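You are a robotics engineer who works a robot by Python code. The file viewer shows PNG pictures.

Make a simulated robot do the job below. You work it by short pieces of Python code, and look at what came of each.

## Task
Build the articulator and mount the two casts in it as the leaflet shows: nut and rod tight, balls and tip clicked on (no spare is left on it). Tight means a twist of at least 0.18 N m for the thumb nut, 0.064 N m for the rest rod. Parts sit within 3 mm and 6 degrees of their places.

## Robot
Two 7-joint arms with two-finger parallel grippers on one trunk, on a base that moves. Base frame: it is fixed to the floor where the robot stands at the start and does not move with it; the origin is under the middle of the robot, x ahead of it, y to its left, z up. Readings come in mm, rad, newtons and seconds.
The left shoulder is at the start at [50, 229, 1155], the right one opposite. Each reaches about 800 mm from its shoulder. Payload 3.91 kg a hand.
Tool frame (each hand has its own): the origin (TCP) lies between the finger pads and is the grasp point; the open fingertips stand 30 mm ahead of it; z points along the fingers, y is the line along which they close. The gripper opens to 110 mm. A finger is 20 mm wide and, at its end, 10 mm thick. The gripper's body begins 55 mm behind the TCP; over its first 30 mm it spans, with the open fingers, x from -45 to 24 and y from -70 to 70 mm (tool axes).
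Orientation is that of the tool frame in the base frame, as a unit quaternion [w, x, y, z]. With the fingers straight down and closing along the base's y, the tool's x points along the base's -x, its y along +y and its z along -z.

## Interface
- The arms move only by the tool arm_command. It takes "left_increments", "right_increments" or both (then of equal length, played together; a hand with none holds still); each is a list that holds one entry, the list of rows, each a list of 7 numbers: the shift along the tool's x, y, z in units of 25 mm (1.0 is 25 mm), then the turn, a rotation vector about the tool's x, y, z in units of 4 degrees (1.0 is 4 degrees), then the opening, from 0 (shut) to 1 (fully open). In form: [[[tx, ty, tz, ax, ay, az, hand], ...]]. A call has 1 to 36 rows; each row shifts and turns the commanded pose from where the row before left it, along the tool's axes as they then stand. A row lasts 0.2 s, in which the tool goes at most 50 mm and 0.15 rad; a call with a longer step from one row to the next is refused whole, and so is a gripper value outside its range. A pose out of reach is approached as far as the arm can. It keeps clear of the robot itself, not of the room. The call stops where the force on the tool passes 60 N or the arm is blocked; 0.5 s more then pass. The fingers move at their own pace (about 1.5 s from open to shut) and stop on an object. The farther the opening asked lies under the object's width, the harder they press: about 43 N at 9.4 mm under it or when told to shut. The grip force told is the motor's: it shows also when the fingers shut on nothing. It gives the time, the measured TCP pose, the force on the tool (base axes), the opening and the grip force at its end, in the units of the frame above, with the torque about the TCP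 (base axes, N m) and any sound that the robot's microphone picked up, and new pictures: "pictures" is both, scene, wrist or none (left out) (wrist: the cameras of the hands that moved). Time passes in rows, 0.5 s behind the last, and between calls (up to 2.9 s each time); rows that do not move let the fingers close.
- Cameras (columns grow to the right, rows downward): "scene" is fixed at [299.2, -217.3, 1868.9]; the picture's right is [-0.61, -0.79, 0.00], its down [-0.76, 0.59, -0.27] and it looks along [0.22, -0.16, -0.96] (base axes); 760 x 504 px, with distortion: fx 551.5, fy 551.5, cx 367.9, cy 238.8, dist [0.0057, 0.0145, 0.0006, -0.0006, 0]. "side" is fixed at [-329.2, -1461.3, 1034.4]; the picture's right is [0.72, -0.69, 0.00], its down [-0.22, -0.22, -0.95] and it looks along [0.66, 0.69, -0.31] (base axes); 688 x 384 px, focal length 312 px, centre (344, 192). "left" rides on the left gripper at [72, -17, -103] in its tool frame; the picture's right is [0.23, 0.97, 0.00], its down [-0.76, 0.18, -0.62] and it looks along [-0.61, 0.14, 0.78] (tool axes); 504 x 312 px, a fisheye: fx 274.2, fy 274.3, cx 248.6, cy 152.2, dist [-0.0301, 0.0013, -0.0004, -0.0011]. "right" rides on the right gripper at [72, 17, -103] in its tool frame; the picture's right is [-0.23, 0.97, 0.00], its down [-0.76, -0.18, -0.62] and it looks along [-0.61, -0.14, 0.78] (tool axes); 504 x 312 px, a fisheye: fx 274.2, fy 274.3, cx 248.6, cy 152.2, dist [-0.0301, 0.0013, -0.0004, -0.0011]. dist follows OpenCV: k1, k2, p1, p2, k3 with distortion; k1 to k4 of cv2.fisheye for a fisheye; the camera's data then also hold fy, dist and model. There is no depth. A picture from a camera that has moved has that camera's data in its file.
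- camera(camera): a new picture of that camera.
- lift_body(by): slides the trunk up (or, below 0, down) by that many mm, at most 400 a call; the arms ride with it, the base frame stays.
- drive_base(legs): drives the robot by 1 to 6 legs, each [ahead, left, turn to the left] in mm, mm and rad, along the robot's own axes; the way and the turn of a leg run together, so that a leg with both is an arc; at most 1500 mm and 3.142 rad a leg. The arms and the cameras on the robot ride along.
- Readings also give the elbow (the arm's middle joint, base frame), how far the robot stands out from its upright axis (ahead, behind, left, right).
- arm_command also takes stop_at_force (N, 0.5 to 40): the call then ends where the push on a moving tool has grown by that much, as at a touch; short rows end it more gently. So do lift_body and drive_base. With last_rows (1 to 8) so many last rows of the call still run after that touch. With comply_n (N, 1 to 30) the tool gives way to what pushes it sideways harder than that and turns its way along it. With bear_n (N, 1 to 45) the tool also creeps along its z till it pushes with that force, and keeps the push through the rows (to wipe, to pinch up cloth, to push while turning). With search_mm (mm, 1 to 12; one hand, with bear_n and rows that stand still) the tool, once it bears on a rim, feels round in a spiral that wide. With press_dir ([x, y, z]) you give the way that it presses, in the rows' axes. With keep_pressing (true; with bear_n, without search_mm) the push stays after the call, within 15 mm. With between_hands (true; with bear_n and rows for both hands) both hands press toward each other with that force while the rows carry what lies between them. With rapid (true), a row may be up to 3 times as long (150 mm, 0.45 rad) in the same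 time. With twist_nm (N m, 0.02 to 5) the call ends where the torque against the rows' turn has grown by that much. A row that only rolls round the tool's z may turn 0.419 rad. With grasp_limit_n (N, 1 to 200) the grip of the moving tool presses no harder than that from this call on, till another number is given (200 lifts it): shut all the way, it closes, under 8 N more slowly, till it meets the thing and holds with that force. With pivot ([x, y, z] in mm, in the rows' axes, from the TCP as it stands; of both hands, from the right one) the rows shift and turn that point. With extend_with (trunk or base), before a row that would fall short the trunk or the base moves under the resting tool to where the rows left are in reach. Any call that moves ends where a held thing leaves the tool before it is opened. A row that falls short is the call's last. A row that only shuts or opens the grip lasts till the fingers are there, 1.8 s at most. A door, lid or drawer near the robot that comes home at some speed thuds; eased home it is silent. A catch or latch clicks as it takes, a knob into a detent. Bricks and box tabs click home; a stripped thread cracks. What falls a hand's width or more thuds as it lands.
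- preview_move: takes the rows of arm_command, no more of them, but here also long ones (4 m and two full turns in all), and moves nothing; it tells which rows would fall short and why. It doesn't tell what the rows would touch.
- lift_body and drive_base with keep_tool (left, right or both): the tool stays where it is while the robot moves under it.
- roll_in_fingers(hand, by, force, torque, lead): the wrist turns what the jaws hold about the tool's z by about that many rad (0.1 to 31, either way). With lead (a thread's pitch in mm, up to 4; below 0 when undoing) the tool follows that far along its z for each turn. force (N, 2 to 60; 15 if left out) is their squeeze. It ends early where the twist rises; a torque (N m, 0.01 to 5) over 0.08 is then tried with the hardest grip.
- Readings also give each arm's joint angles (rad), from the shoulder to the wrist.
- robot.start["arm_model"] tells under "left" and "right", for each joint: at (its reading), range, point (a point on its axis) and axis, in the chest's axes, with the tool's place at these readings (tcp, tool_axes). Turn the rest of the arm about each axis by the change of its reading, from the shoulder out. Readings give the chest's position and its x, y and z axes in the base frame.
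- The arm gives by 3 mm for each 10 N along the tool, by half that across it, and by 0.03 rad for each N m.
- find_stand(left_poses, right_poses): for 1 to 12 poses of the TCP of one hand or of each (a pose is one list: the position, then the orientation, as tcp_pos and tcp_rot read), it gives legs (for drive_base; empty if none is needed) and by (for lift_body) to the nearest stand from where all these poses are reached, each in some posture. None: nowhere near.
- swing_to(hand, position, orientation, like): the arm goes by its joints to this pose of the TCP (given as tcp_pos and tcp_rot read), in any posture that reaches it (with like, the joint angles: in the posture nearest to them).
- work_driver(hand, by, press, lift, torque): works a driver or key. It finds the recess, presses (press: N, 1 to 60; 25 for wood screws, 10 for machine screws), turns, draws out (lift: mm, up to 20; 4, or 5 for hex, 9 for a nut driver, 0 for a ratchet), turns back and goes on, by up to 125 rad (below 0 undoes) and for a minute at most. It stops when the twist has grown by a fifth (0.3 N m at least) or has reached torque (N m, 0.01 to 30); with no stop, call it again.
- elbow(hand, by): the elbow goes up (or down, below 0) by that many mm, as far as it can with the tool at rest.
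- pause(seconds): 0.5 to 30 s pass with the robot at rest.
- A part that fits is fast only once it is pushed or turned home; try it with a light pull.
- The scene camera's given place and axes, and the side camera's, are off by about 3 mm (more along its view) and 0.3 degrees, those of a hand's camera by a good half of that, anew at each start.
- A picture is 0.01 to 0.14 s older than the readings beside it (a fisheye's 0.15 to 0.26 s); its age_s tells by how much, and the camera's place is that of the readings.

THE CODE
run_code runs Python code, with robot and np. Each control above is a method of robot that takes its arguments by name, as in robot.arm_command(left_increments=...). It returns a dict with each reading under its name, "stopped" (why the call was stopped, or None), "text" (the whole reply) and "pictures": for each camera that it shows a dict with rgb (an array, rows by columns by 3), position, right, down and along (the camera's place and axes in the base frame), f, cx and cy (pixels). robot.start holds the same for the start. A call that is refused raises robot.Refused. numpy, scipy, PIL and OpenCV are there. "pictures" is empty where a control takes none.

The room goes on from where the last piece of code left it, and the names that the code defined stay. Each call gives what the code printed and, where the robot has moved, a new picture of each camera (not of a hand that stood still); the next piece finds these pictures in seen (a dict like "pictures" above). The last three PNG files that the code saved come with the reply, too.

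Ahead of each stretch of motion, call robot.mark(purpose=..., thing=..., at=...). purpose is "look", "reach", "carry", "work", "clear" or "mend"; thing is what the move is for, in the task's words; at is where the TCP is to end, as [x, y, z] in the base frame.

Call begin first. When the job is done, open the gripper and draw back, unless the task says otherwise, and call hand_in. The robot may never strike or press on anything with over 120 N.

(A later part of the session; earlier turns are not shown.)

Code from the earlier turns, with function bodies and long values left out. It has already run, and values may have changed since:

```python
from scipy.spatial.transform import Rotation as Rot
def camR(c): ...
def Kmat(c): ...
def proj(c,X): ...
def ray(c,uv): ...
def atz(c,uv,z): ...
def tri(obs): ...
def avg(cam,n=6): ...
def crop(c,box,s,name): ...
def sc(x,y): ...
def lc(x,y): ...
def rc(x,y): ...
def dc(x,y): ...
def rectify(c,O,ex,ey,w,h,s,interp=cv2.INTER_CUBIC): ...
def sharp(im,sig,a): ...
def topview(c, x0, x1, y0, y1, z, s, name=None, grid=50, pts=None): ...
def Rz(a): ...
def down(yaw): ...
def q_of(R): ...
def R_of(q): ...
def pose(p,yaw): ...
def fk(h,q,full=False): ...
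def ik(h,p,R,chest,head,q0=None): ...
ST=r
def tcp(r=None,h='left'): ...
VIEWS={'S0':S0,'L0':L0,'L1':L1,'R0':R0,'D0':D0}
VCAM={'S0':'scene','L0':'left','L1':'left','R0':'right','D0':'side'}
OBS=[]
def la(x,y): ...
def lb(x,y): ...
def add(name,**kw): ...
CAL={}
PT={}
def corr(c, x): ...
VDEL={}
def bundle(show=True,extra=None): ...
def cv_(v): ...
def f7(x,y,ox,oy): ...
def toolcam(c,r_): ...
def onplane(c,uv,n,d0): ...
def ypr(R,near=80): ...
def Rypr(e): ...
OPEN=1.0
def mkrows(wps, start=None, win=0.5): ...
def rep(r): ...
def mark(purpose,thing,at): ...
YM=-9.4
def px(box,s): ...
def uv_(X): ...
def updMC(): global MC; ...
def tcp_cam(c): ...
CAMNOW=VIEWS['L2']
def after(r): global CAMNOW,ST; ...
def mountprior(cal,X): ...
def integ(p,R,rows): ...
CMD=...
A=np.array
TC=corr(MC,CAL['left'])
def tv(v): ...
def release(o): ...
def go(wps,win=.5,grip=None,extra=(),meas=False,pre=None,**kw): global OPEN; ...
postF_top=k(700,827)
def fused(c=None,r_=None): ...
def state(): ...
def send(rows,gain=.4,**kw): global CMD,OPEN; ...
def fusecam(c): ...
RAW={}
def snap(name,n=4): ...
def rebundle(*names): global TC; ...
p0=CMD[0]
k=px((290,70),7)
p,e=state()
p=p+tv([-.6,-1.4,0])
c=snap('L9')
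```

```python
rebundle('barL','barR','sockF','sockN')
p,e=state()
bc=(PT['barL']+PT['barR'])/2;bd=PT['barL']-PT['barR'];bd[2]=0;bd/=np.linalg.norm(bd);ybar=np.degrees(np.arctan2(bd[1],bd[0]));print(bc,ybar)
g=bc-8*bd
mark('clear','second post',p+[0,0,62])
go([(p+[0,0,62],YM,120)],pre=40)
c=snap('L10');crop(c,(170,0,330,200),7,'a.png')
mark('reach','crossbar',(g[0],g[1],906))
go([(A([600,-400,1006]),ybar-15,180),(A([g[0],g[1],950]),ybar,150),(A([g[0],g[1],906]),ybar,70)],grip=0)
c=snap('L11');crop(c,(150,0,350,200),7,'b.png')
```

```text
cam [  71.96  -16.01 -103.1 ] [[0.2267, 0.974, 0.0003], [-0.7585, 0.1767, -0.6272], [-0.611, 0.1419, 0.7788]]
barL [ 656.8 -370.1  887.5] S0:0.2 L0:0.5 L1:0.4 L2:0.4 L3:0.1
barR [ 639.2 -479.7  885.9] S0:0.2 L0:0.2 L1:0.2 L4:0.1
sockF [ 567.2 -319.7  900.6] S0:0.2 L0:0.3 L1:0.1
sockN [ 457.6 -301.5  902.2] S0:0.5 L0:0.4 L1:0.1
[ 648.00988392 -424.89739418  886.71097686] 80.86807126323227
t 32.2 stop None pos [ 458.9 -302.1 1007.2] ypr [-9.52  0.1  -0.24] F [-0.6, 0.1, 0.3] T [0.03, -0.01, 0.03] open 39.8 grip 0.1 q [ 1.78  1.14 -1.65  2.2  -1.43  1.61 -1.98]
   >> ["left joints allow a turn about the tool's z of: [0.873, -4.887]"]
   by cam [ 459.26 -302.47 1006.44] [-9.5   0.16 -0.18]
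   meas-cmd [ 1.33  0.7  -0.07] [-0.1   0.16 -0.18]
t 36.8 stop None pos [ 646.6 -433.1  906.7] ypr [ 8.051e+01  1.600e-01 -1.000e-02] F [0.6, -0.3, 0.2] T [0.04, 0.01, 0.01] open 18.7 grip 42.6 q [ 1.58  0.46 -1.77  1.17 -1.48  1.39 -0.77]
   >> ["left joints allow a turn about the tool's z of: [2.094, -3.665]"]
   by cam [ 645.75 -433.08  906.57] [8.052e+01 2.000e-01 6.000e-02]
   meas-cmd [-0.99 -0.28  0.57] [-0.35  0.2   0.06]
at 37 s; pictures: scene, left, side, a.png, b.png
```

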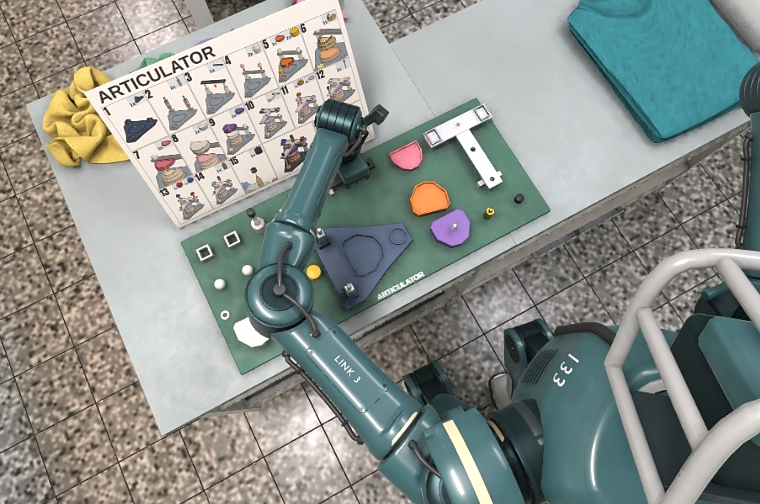

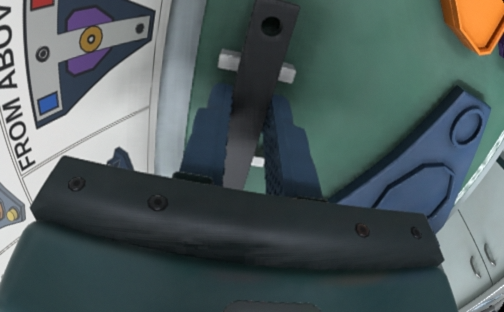

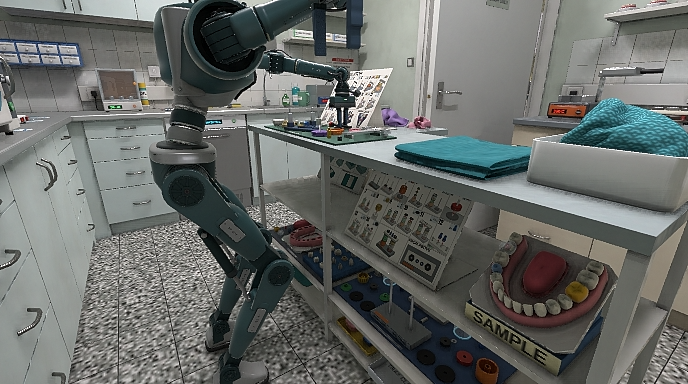

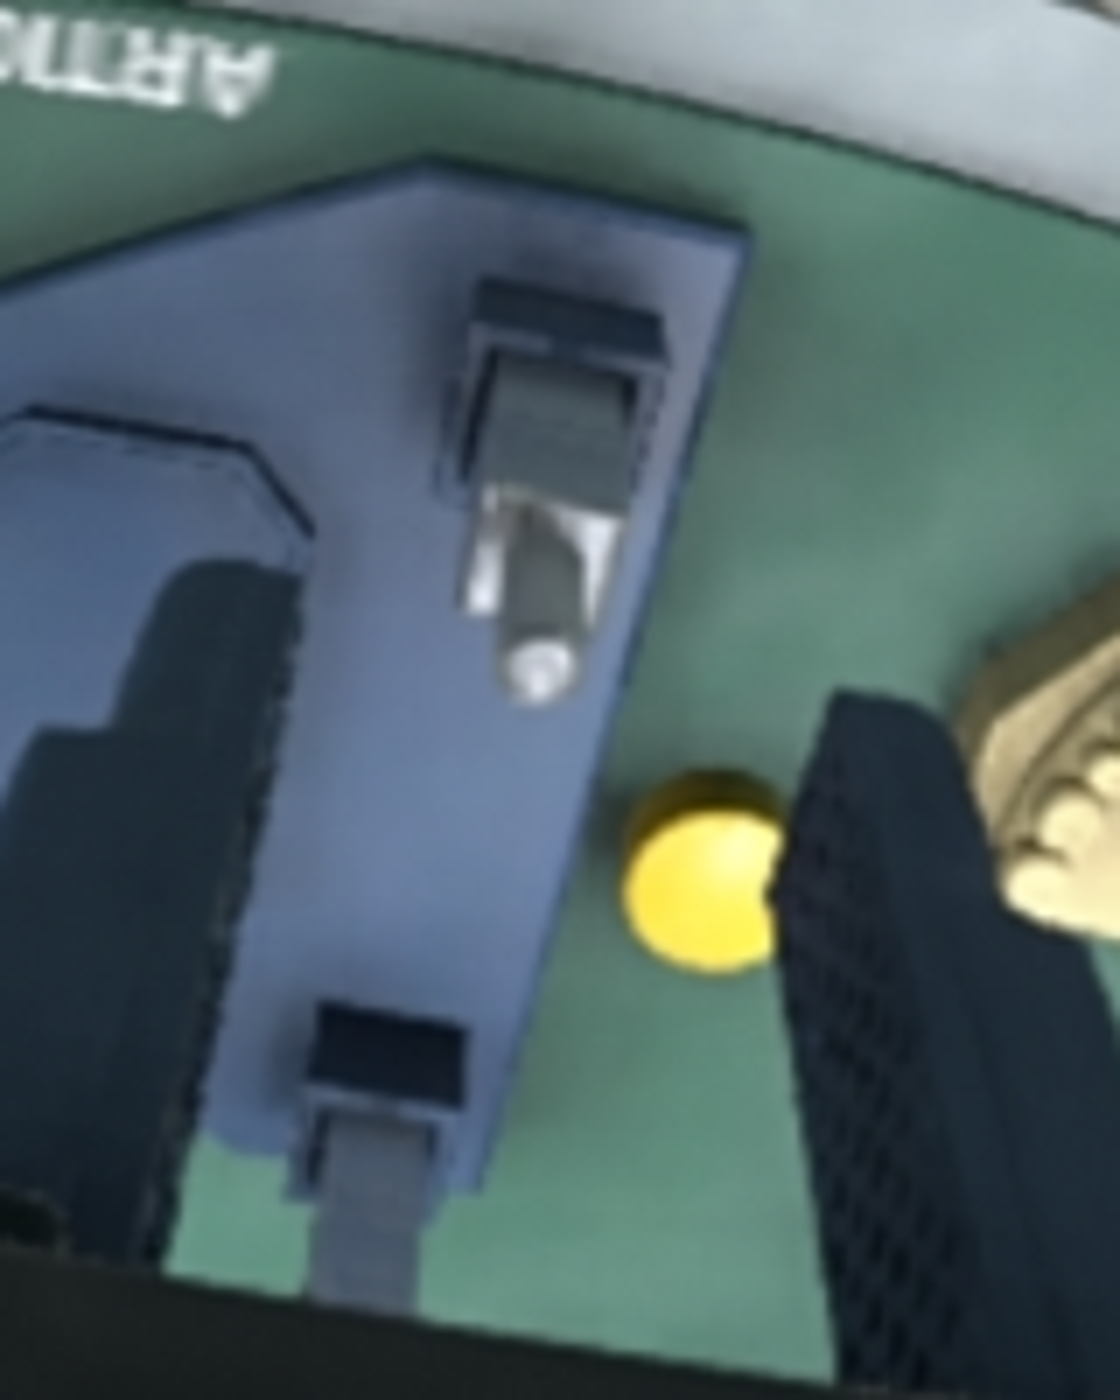

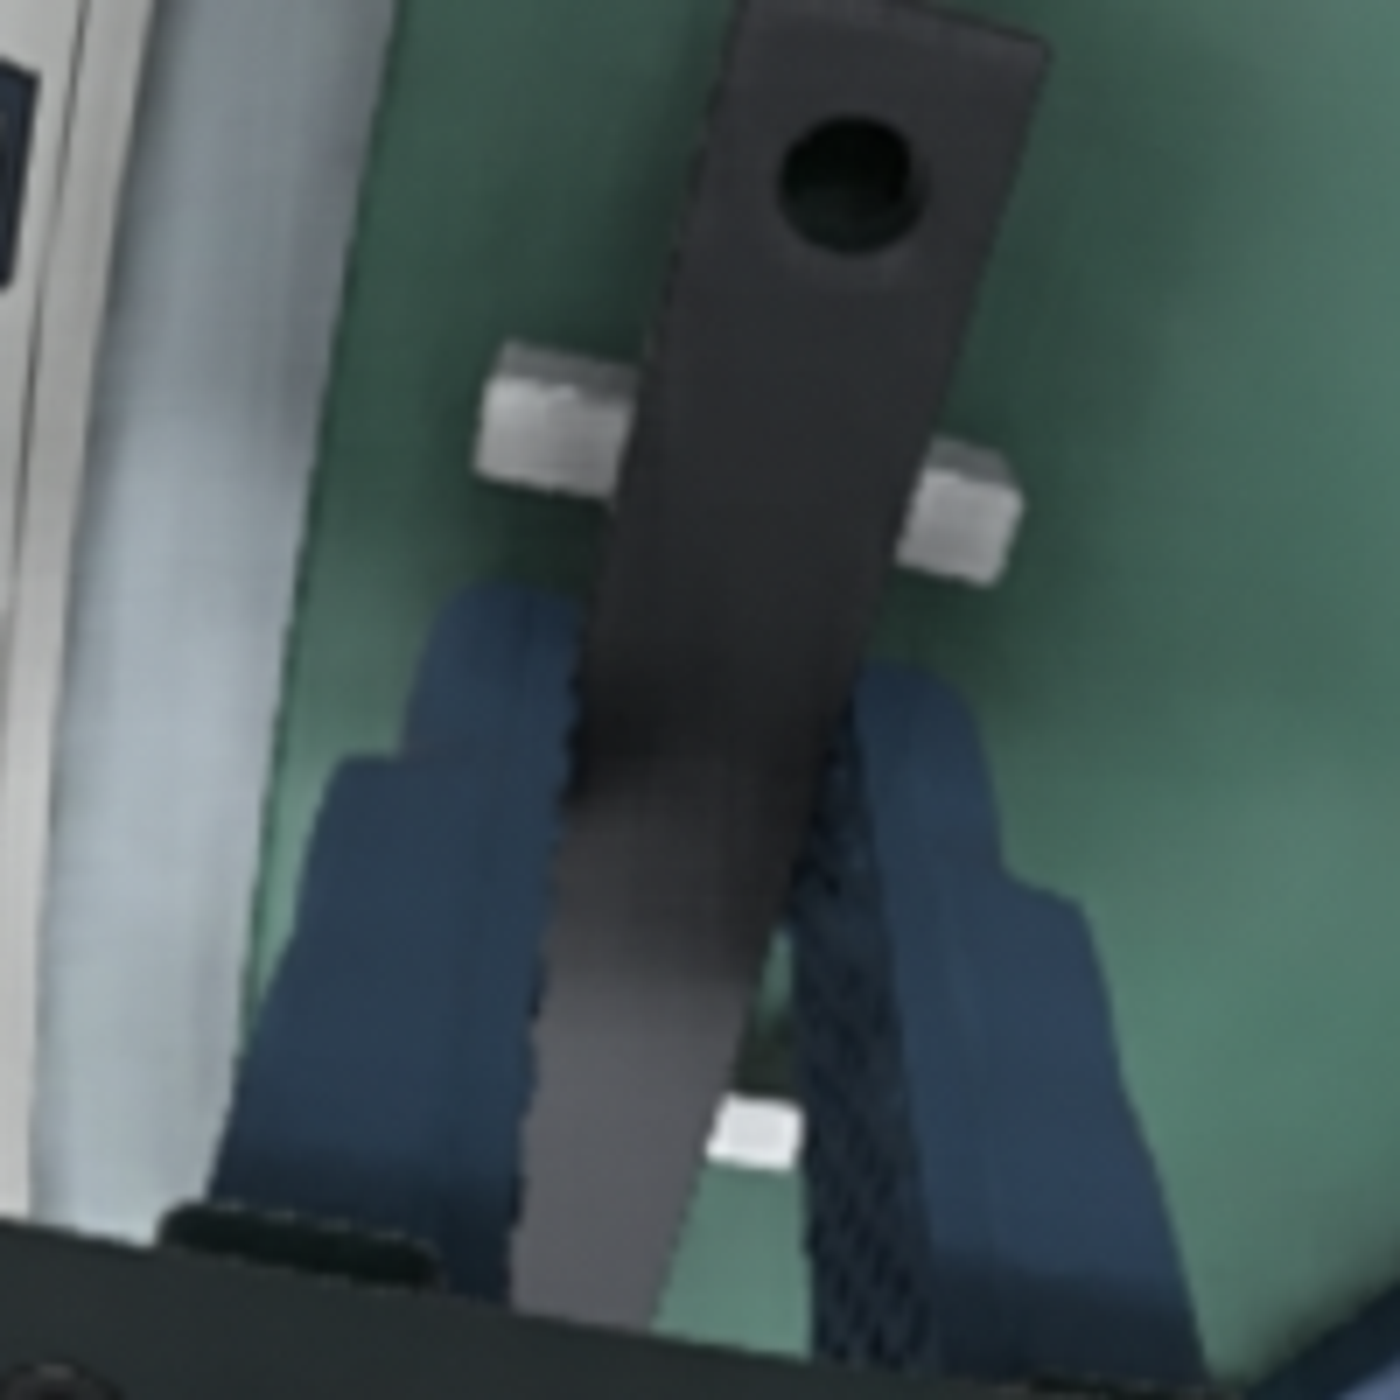

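```python
k=px((150,0),7)
print('hole',atz(TC,[k(851,185),k(778,185),k(924,185),k(851,116),k(851,254)],19.8).round(2))
print('edges',atz(TC,[k(742,0),k(645,350),k(1050,48),k(933,440),k(708,1150),k(650,1325)],19.8).round(2))
k=px((170,0),7);postN_top=k(539,672)
print(atz(cv_('L10'),postN_top,962.5),atz(cv_('L6'),postF_top,962.5))
print(atz(cv_('L10'),[k(484,485),k(628,516),k(462,611)],941.5).round(1))
k=px((170,0),9);print(atz(cv_('L6'),[k(620,595),k(805,640),k(598,757)],941.5).round(1))
S1=avg('scene');VIEWS['S1']=S1;VCAM['S1']='scene';crop(S1,(290,210,390,320),10,'a.png')
crop(VIEWS['L11'],(0,0,170,180),7,'b.png')
```

```text
hole [[48.23 -0.2  19.8 ]
 [47.08 -4.72 19.8 ]
 [49.45  4.33 19.8 ]
 [52.78 -1.38 19.8 ]
 [43.63  1.01 19.8 ]]
edges [[ 58.66  -9.86  19.8 ]
 [ 33.91 -10.45  19.8 ]
 [ 60.72   9.57  19.8 ]
 [ 32.22   9.81  19.8 ]
 [-32.86   9.64  19.8 ]
 [-55.14   9.41  19.8 ]]
[[ 460.34857053 -303.1160072   962.5       ]] [[ 566.34954086 -320.32531691  962.5       ]]
[[ 451.5 -308.9  941.5]
 [ 453.8 -295.4  941.5]
 [ 464.8 -310.4  941.5]]
[[ 557.9 -326.8  941.5]
 [ 560.7 -313.   941.5]
 [ 571.2 -327.8  941.5]]
at 37 s; pictures: a.png, b.png
```

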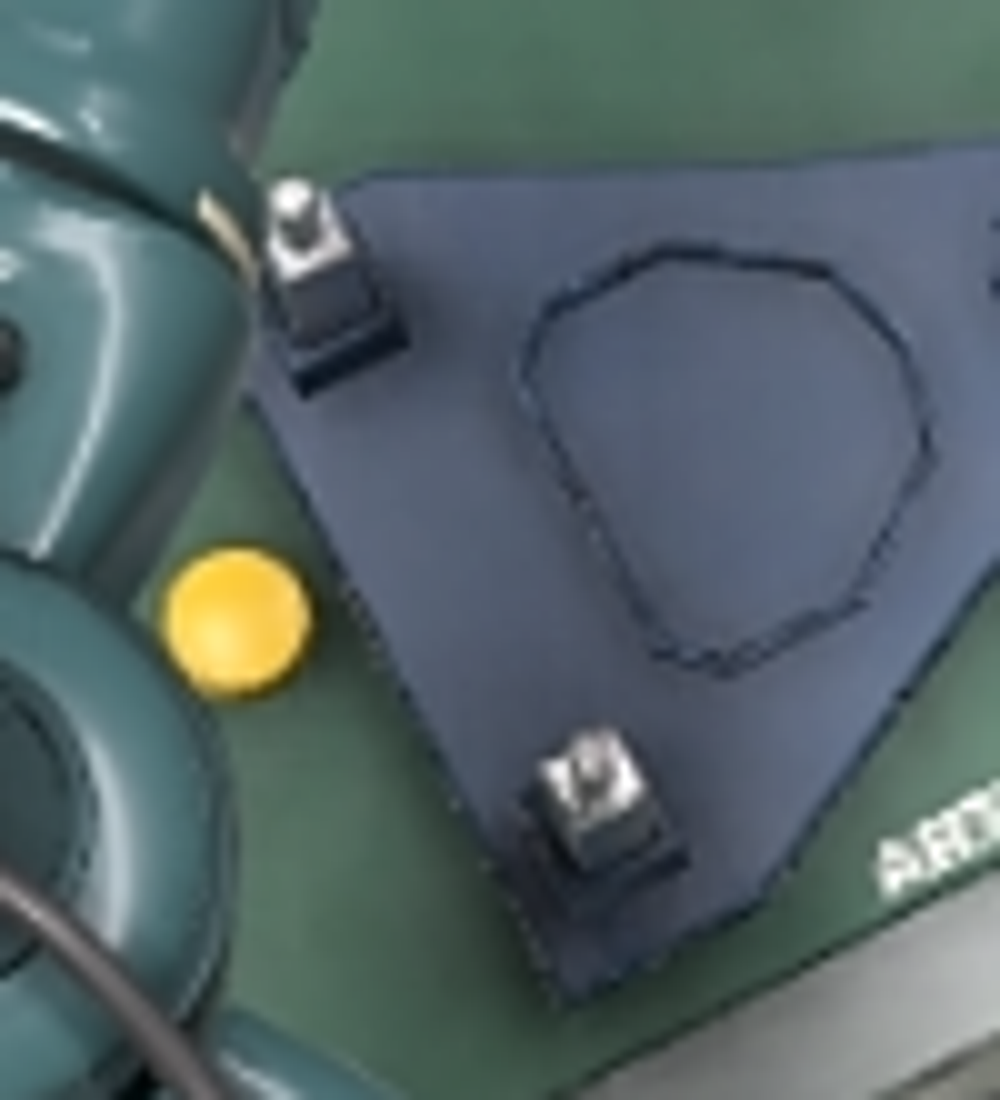

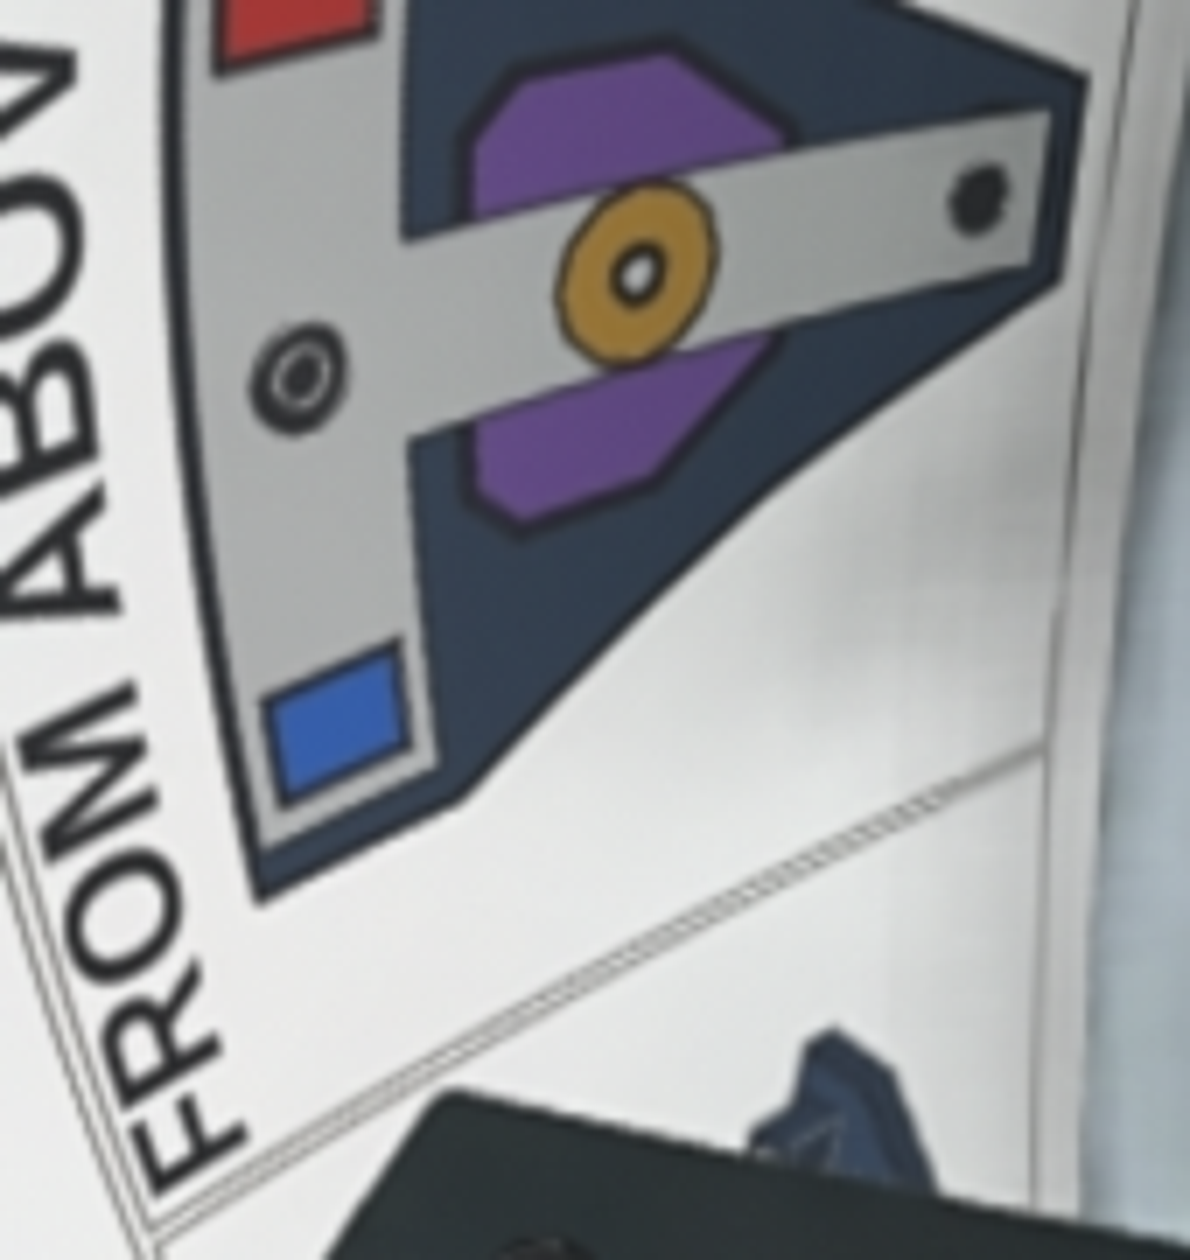

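```python
k=px((290,210),10)
sN,sF=atz(cv_('S1'),[k(596,749),k(295,197)],962.5);print(sN,sF,np.linalg.norm(sN-sF))
hN=atz(cv_('L10'),postN_top,962.5)[0];hF=atz(cv_('L6'),postF_top,962.5)[0]
pN=(2*hN+sN)/3;pF=(2*hF+sF)/3;mid=(pN+pF)/2;d=pF-pN;ya=np.degrees(np.arctan2(d[1],d[0]));print(pN,pF,mid,ya,np.linalg.norm(d))
# bar middle in the tool: x=48.2-55
tp=mid-down(ya)@A([-6.8,-.2,0]);print(tp)
mark('carry','crossbar',(tp[0],tp[1],969))
p0=CMD[0]
go([(p0+[0,0,25],ybar,70),(p0+[-25,0,105],ybar-15,130),(A([tp[0],tp[1],1010]),ya,150),(A([tp[0],tp[1],995]),ya,40)])
c=snap('L12');crop(c,(150,0,350,200),7,'b.png')
```

```text
[ 458.40327628 -303.41609112  962.5       ] [ 566.43886421 -320.53806867  962.5       ] 109.38395848812709
[ 459.70013912 -303.21603517  962.5       ] [ 566.37931531 -320.39623416  962.5       ] [ 513.03972721 -311.80613467  962.5       ] -9.148673688054329 108.05371752466756
[ 506.35802875 -310.52750038  962.5       ]
t 40.9 stop None pos [ 506.6 -309.6  993.7] ypr [-9.17 -0.13 -0.22] F [0.1, 0.1, 0.4] T [0.02, -0.04, -0.03] open 18.7 grip 43.2 q [ 1.74  1.06 -1.67  2.02 -1.48  1.57 -2.08]
   >> ["left joints allow a turn about the tool's z of: [0.873, -5.061]"]
   by cam [ 506.61 -309.7   993.36] [-9.13 -0.14 -0.1 ]
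   meas-cmd [ 0.25  0.83 -1.64] [ 0.02 -0.14 -0.1 ]
at 41 s; pictures: scene, left, side, b.png
```

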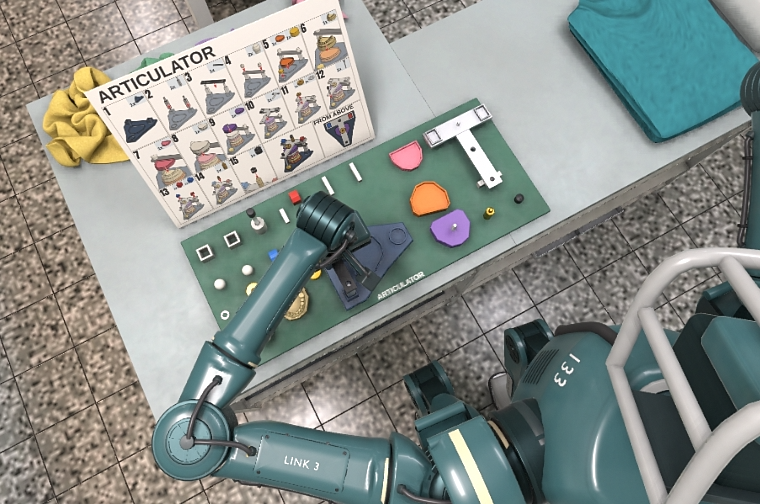

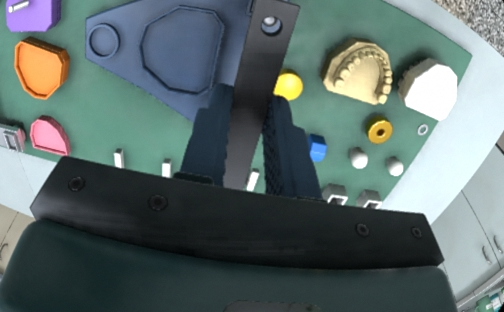

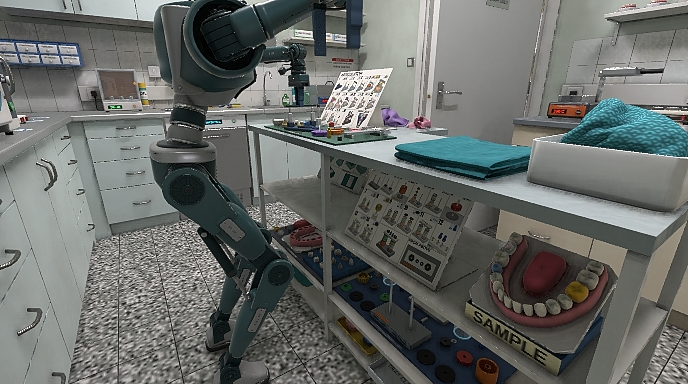

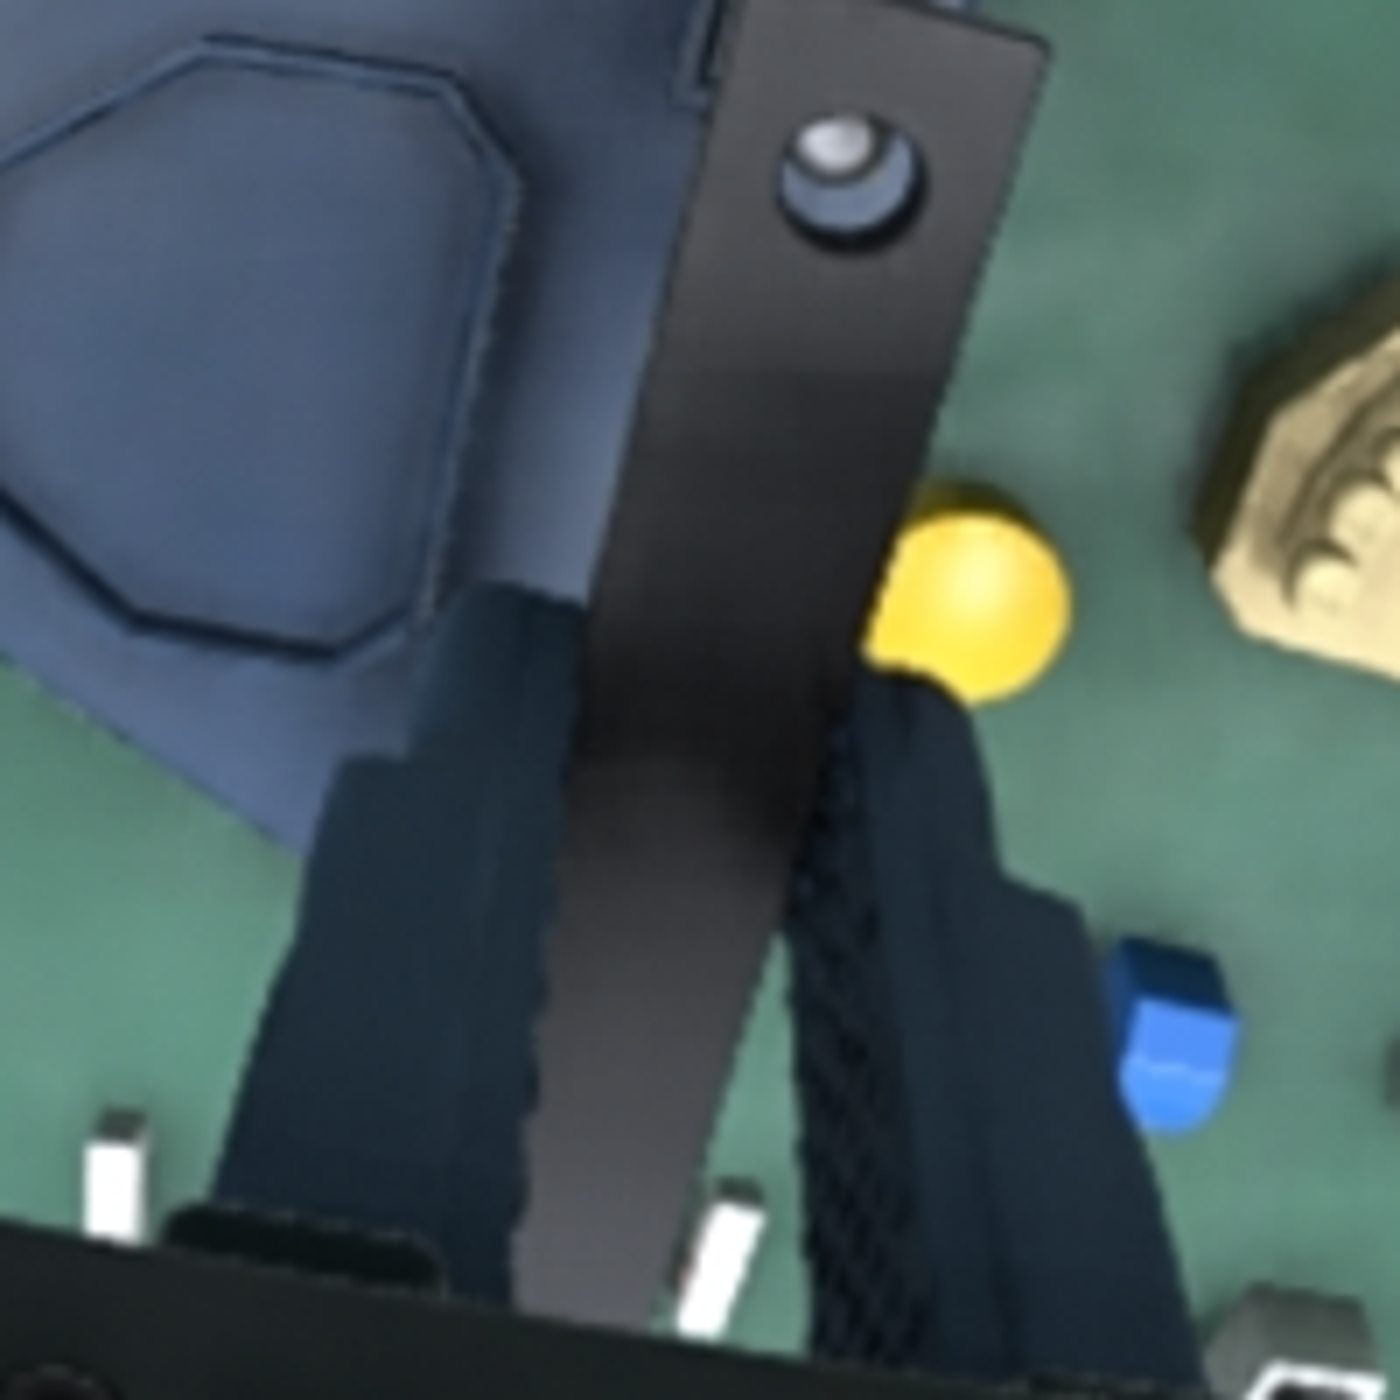

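```python
k=px((150,0),7)
pin=atz(TC,k(833,139),31)[0];hole=atz(TC,k(852,183),19.8)[0];print(pin,hole)
add('postN',L12=k(833,139),L10=postN_top,S1=px((290,210),10)(596,749));add('postF',L6=postF_top,S1=px((290,210),10)(295,197))
crop(c,(0,0,240,200),6,'a.png');crop(c,(300,20,490,200),7,'b.png')
p,e=state();off=A([pin[0]-hole[0]+.6,pin[1]-hole[1],0]);print(off)
p=p+tv(off)
go([(A([p[0],p[1],991.5]),(ya,0,0),8),(A([p[0],p[1],985]),(ya,0,0),12),(A([p[0],p[1],964]),(ya,0,0),22)],meas=True,stop_at_force=6)
c=snap('L13');crop(c,(150,0,350,200),7,'c.png')
```

```text
[49.06769829 -0.82812273 31.        ] [48.38117988 -0.17177761 19.8       ]
[ 1.28651841 -0.65634512  0.        ]
t 43.7 stop stopped in row 12 (left hand): the force on the tool changed by as much as was asked; the commanded pose now lies on the row's line, as far along as the tool got pos [ 505.5 -309.7  969.8] ypr [-9.06 -0.13 -0.22] F [0.1, 0.1, 0.1] T [-0.01, 0.06, -0.01] open 18.7 grip 43.1 q [ 1.69  1.06 -1.69  2.03 -1.53  1.52 -2.07]
   >> ["left joints allow a turn about the tool's z of: [0.873, -5.061]", "stopped in row 12 (left hand): the force on the tool changed by as much as was asked; the commanded pose now lies on the row's line, as far along as the tool got"]
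   by cam [ 505.43 -310.28  970.36] [-9.02 -0.1  -0.18]
at 44 s; pictures: scene, left, side, a.png, b.png, c.png
```

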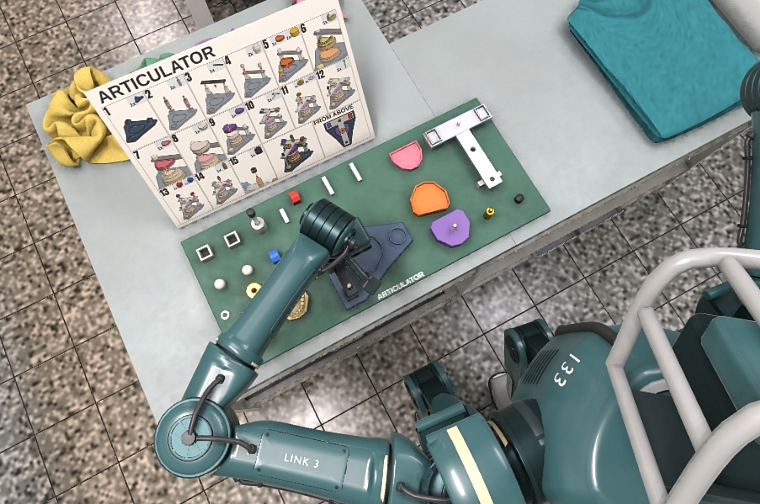

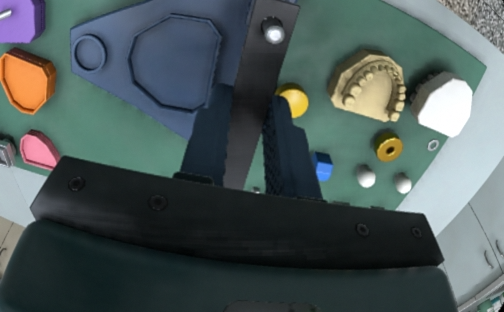

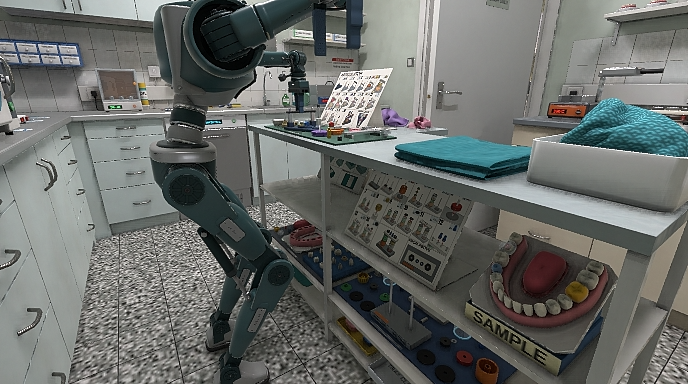

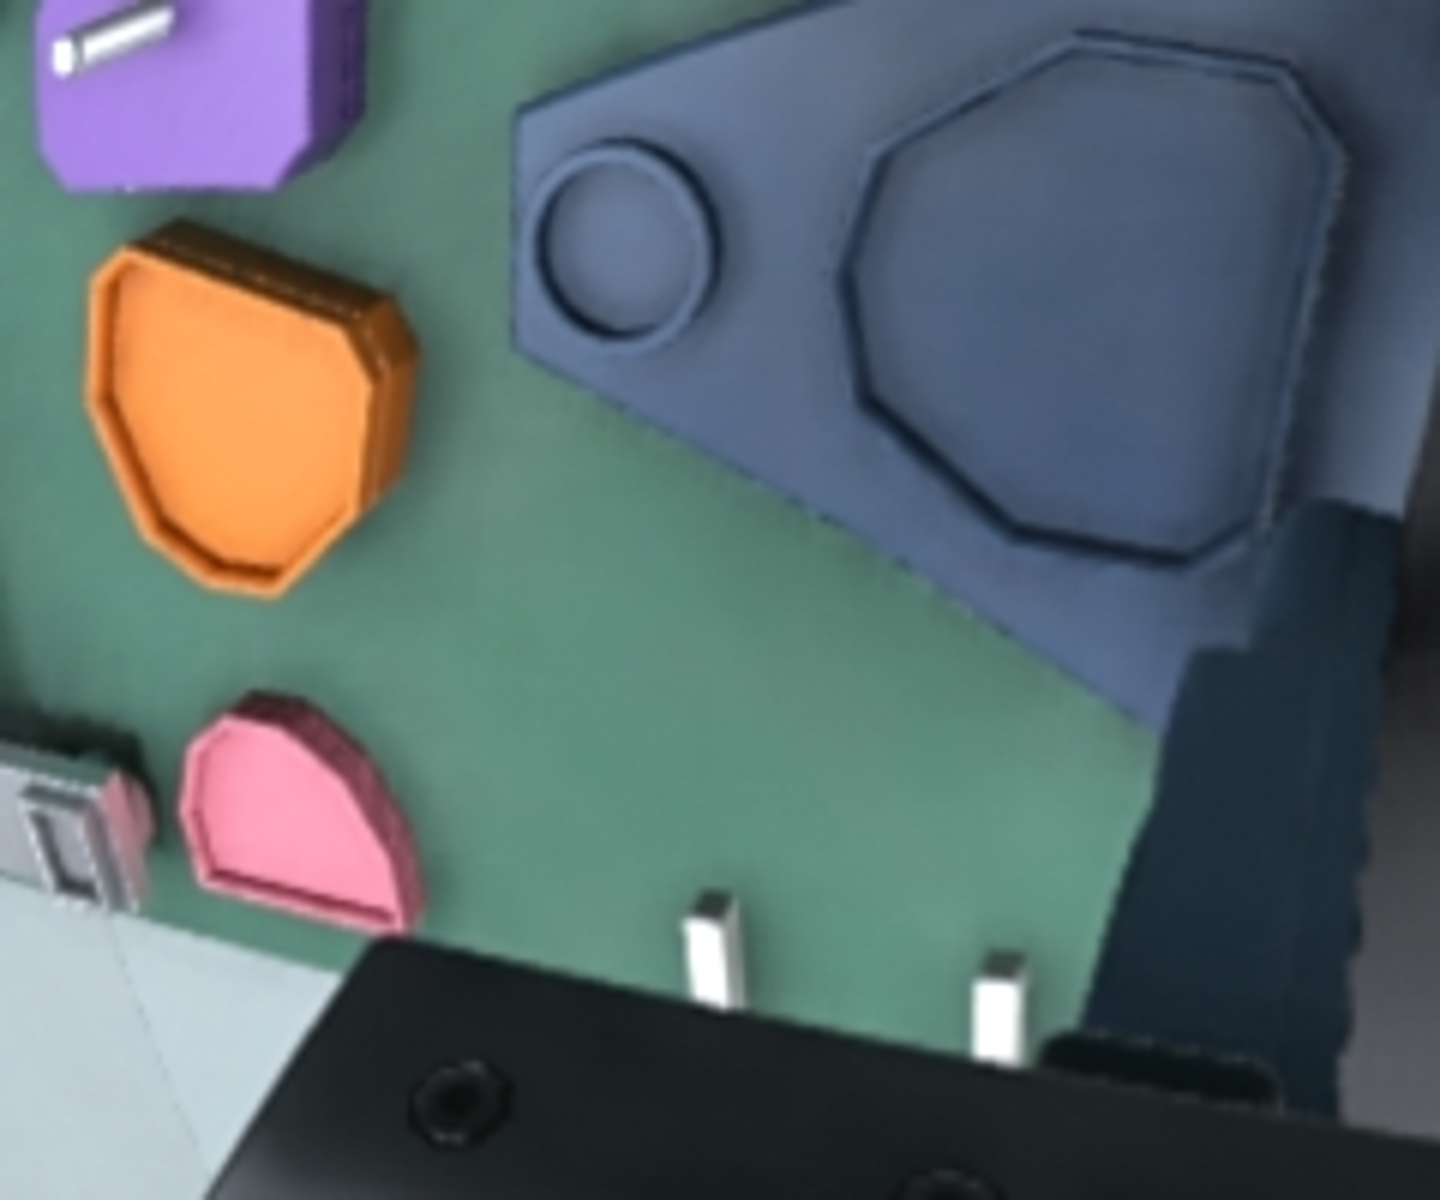

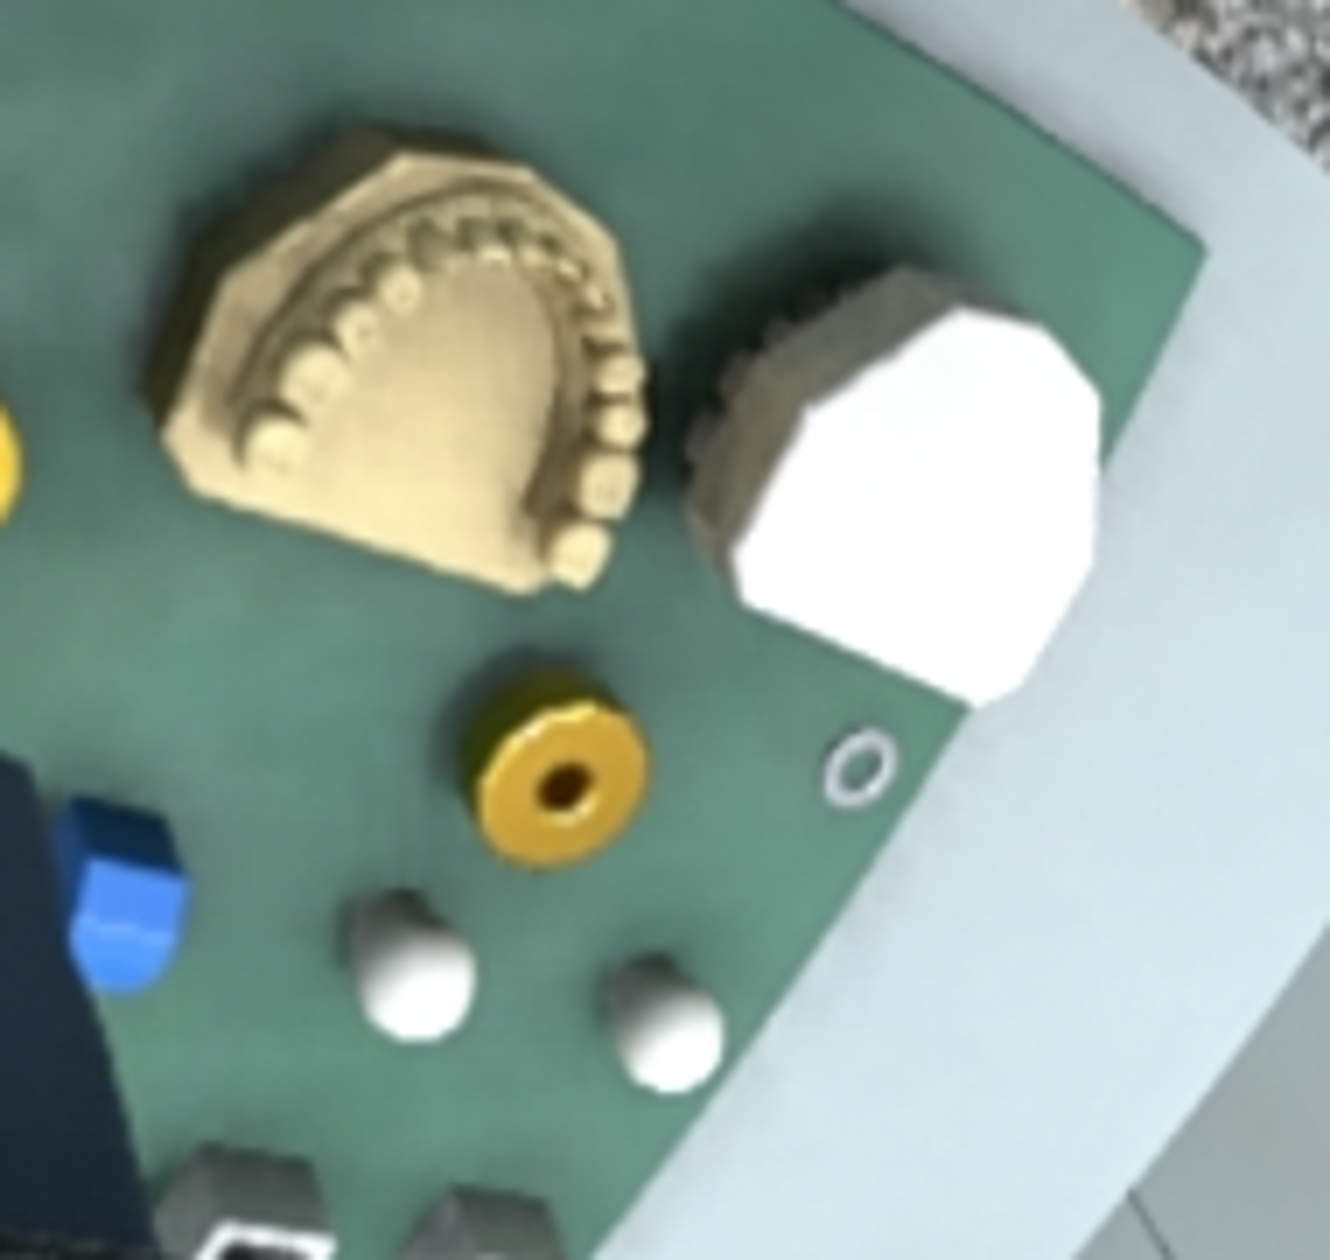

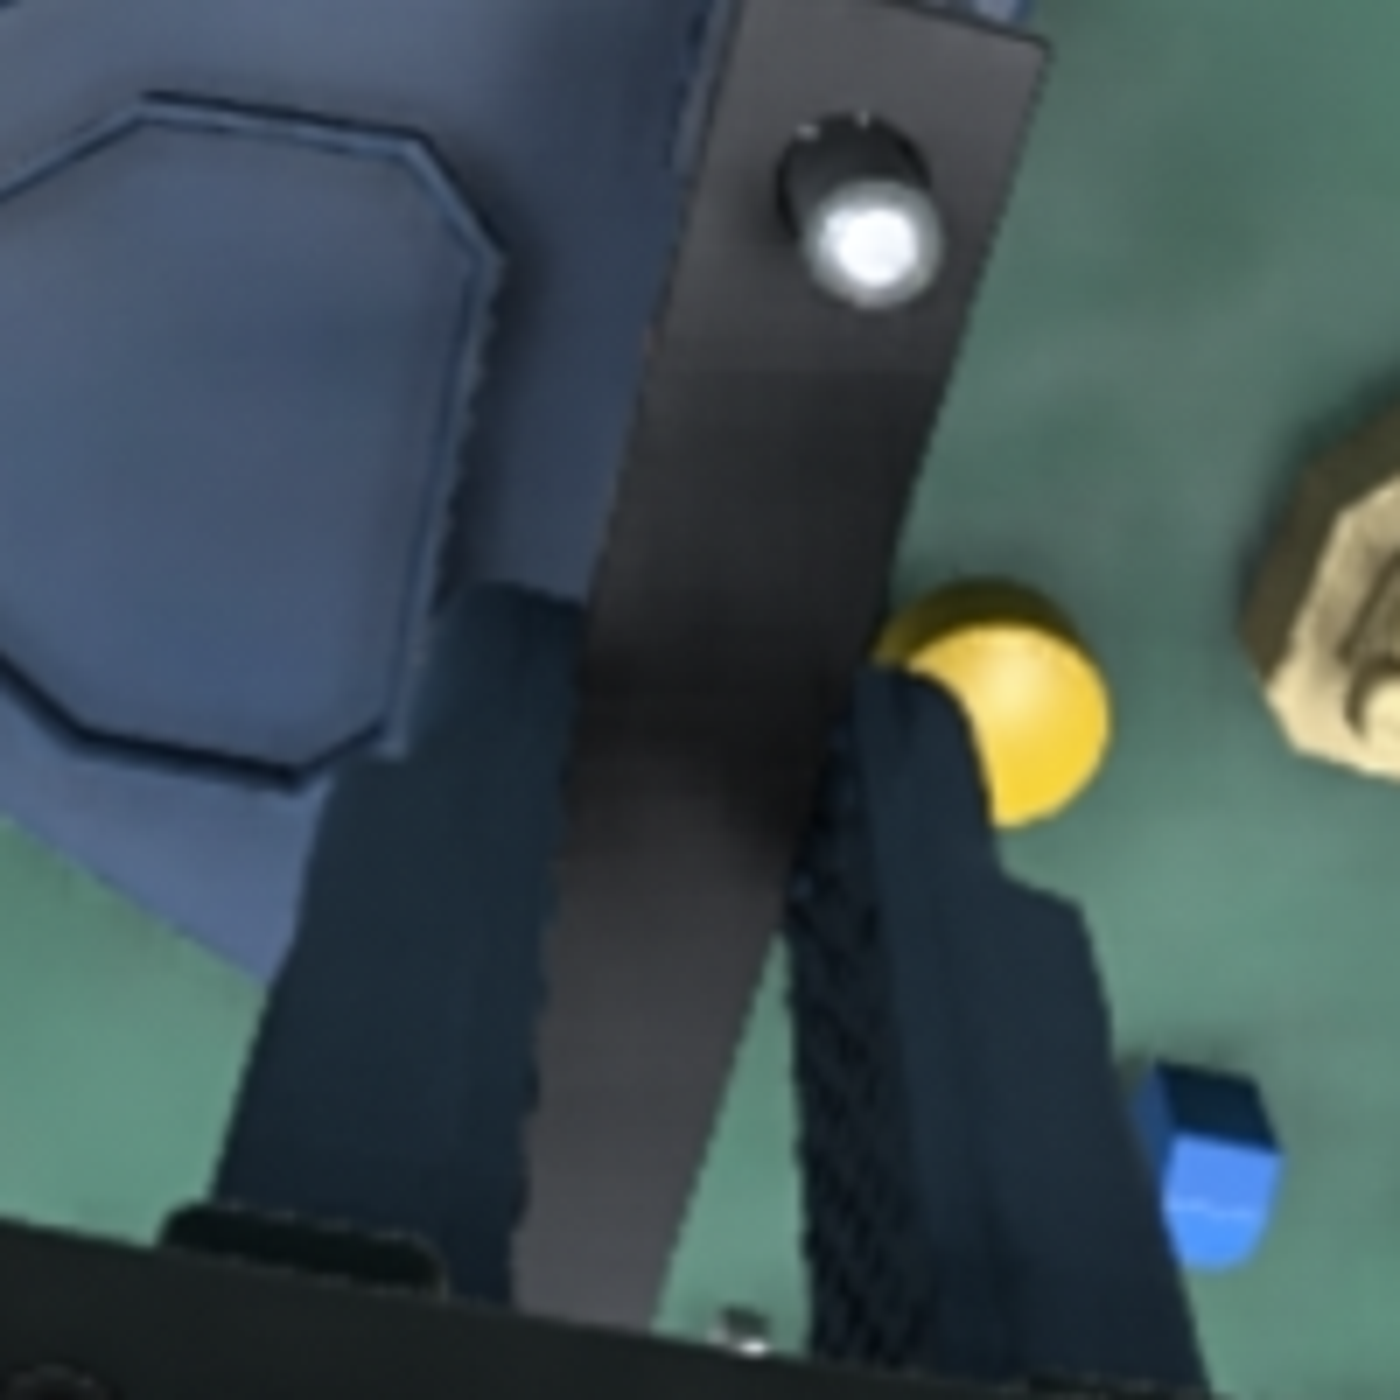

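```python
k=px((300,20),7);add('nut',L12=k(564,788));add('washer',L12=k(860,768));add('mNL',L12=k(1209,252));add('ball2',L12=k(417,982));add('ball1',L12=k(669,1037))
k=px((0,0),6);add('stud',L12=k(63,56));add('ringTop',L12=k(619,248),L8=k(545,620))
add('barR',L11=px((150,0),7)(851,185))
rebundle('ball1','ball2','nut','washer','stud','ringTop','postN','postF')
p,e=state()
mark('clear','crossbar',p+[0,0,38])
go([(p+[0,0,38],YM,100)],pre=38)
c=snap('L14');crop(c,(150,0,350,200),7,'a.png')
b=PT['ball2']
mark('reach','first ball',(b[0],b[1],906))
go([(A([b[0]-25,b[1]-30,1000]),YM,180),(A([b[0],b[1],950]),YM,150),(A([b[0],b[1],906]),YM,70)],grip=0)
c=snap('L15');crop(c,(190,50,310,160),12,'b.png')
```

```text
cam [  71.89  -16.22 -103.22] [[0.2266, 0.974, 0.0001], [-0.7588, 0.1765, -0.6269], [-0.6107, 0.142, 0.7791]]
ball1 [ 617.4 -126.5  883.2] S0:0.4 L0:0.5 L1:0.3 L3:0.2 L4:0.1 L6:0.2 L12:0.5
ball2 [ 607.6 -180.8  883.9] S0:0.2 L0:0.2 L1:0.3 L4:0.2 L6:0.1 L12:0.3
nut [ 568.7 -169.1  884.3] S0:0.1 L0:0.1 L1:0.1 L4:0.1 L6:0.1 L8:0.2 L12:0.2
washer [ 567.5 -101.7  870.4] S0:0.3 L0:0.4 L1:0.3 L4:0.3 L6:0.2 L8:0.1 L12:0.2
stud [ 438.2 -526.5  907.4] S0:0.2 L0:0.3 L1:0.1 L12:0.2
ringTop [ 490.5 -436.4  884.8] L12:0.3 L8:0.3
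postN [ 457.1 -303.2  968.9] L12:0.0 L10:0.1 S1:0.1
postF [ 566.  -320.7  962.9] L6:0.0 S1:0.1
t 45.5 stop None pos [ 504.5 -311.9 1007. ] ypr [-9.76  0.35  0.08] F [-0.6, 0.0, 0.1] T [-0.01, 0.01, -0.01] open 37.5 grip 0.0 q [ 1.75  1.05 -1.64  2.02 -1.45  1.62 -2.08]
   >> ["left joints allow a turn about the tool's z of: [0.873, -5.061]"]
   by cam [ 504.51 -311.09 1007.82] [-9.65  0.36  0.12]
   meas-cmd [-0.92 -0.81 -0.54] [-0.25  0.36  0.12]
t 48.8 stop None pos [ 607.9 -181.   906.3] ypr [-9.52 -0.22  0.13] F [0.5, -0.3, -0.5] T [0.02, -0.01, 0.01] open 17.7 grip 42.8 q [ 1.56  1.17 -1.74  1.57 -1.58  1.4  -2.63]
   >> ["left joints allow a turn about the tool's z of: [0.349, -5.585]"]
   by cam [ 607.81 -180.48  906.98] [-9.58 -0.21  0.14]
   meas-cmd [0.19 0.35 0.98] [-0.18 -0.21  0.14]
at 49 s; pictures: scene, left, side, a.png, b.png
```

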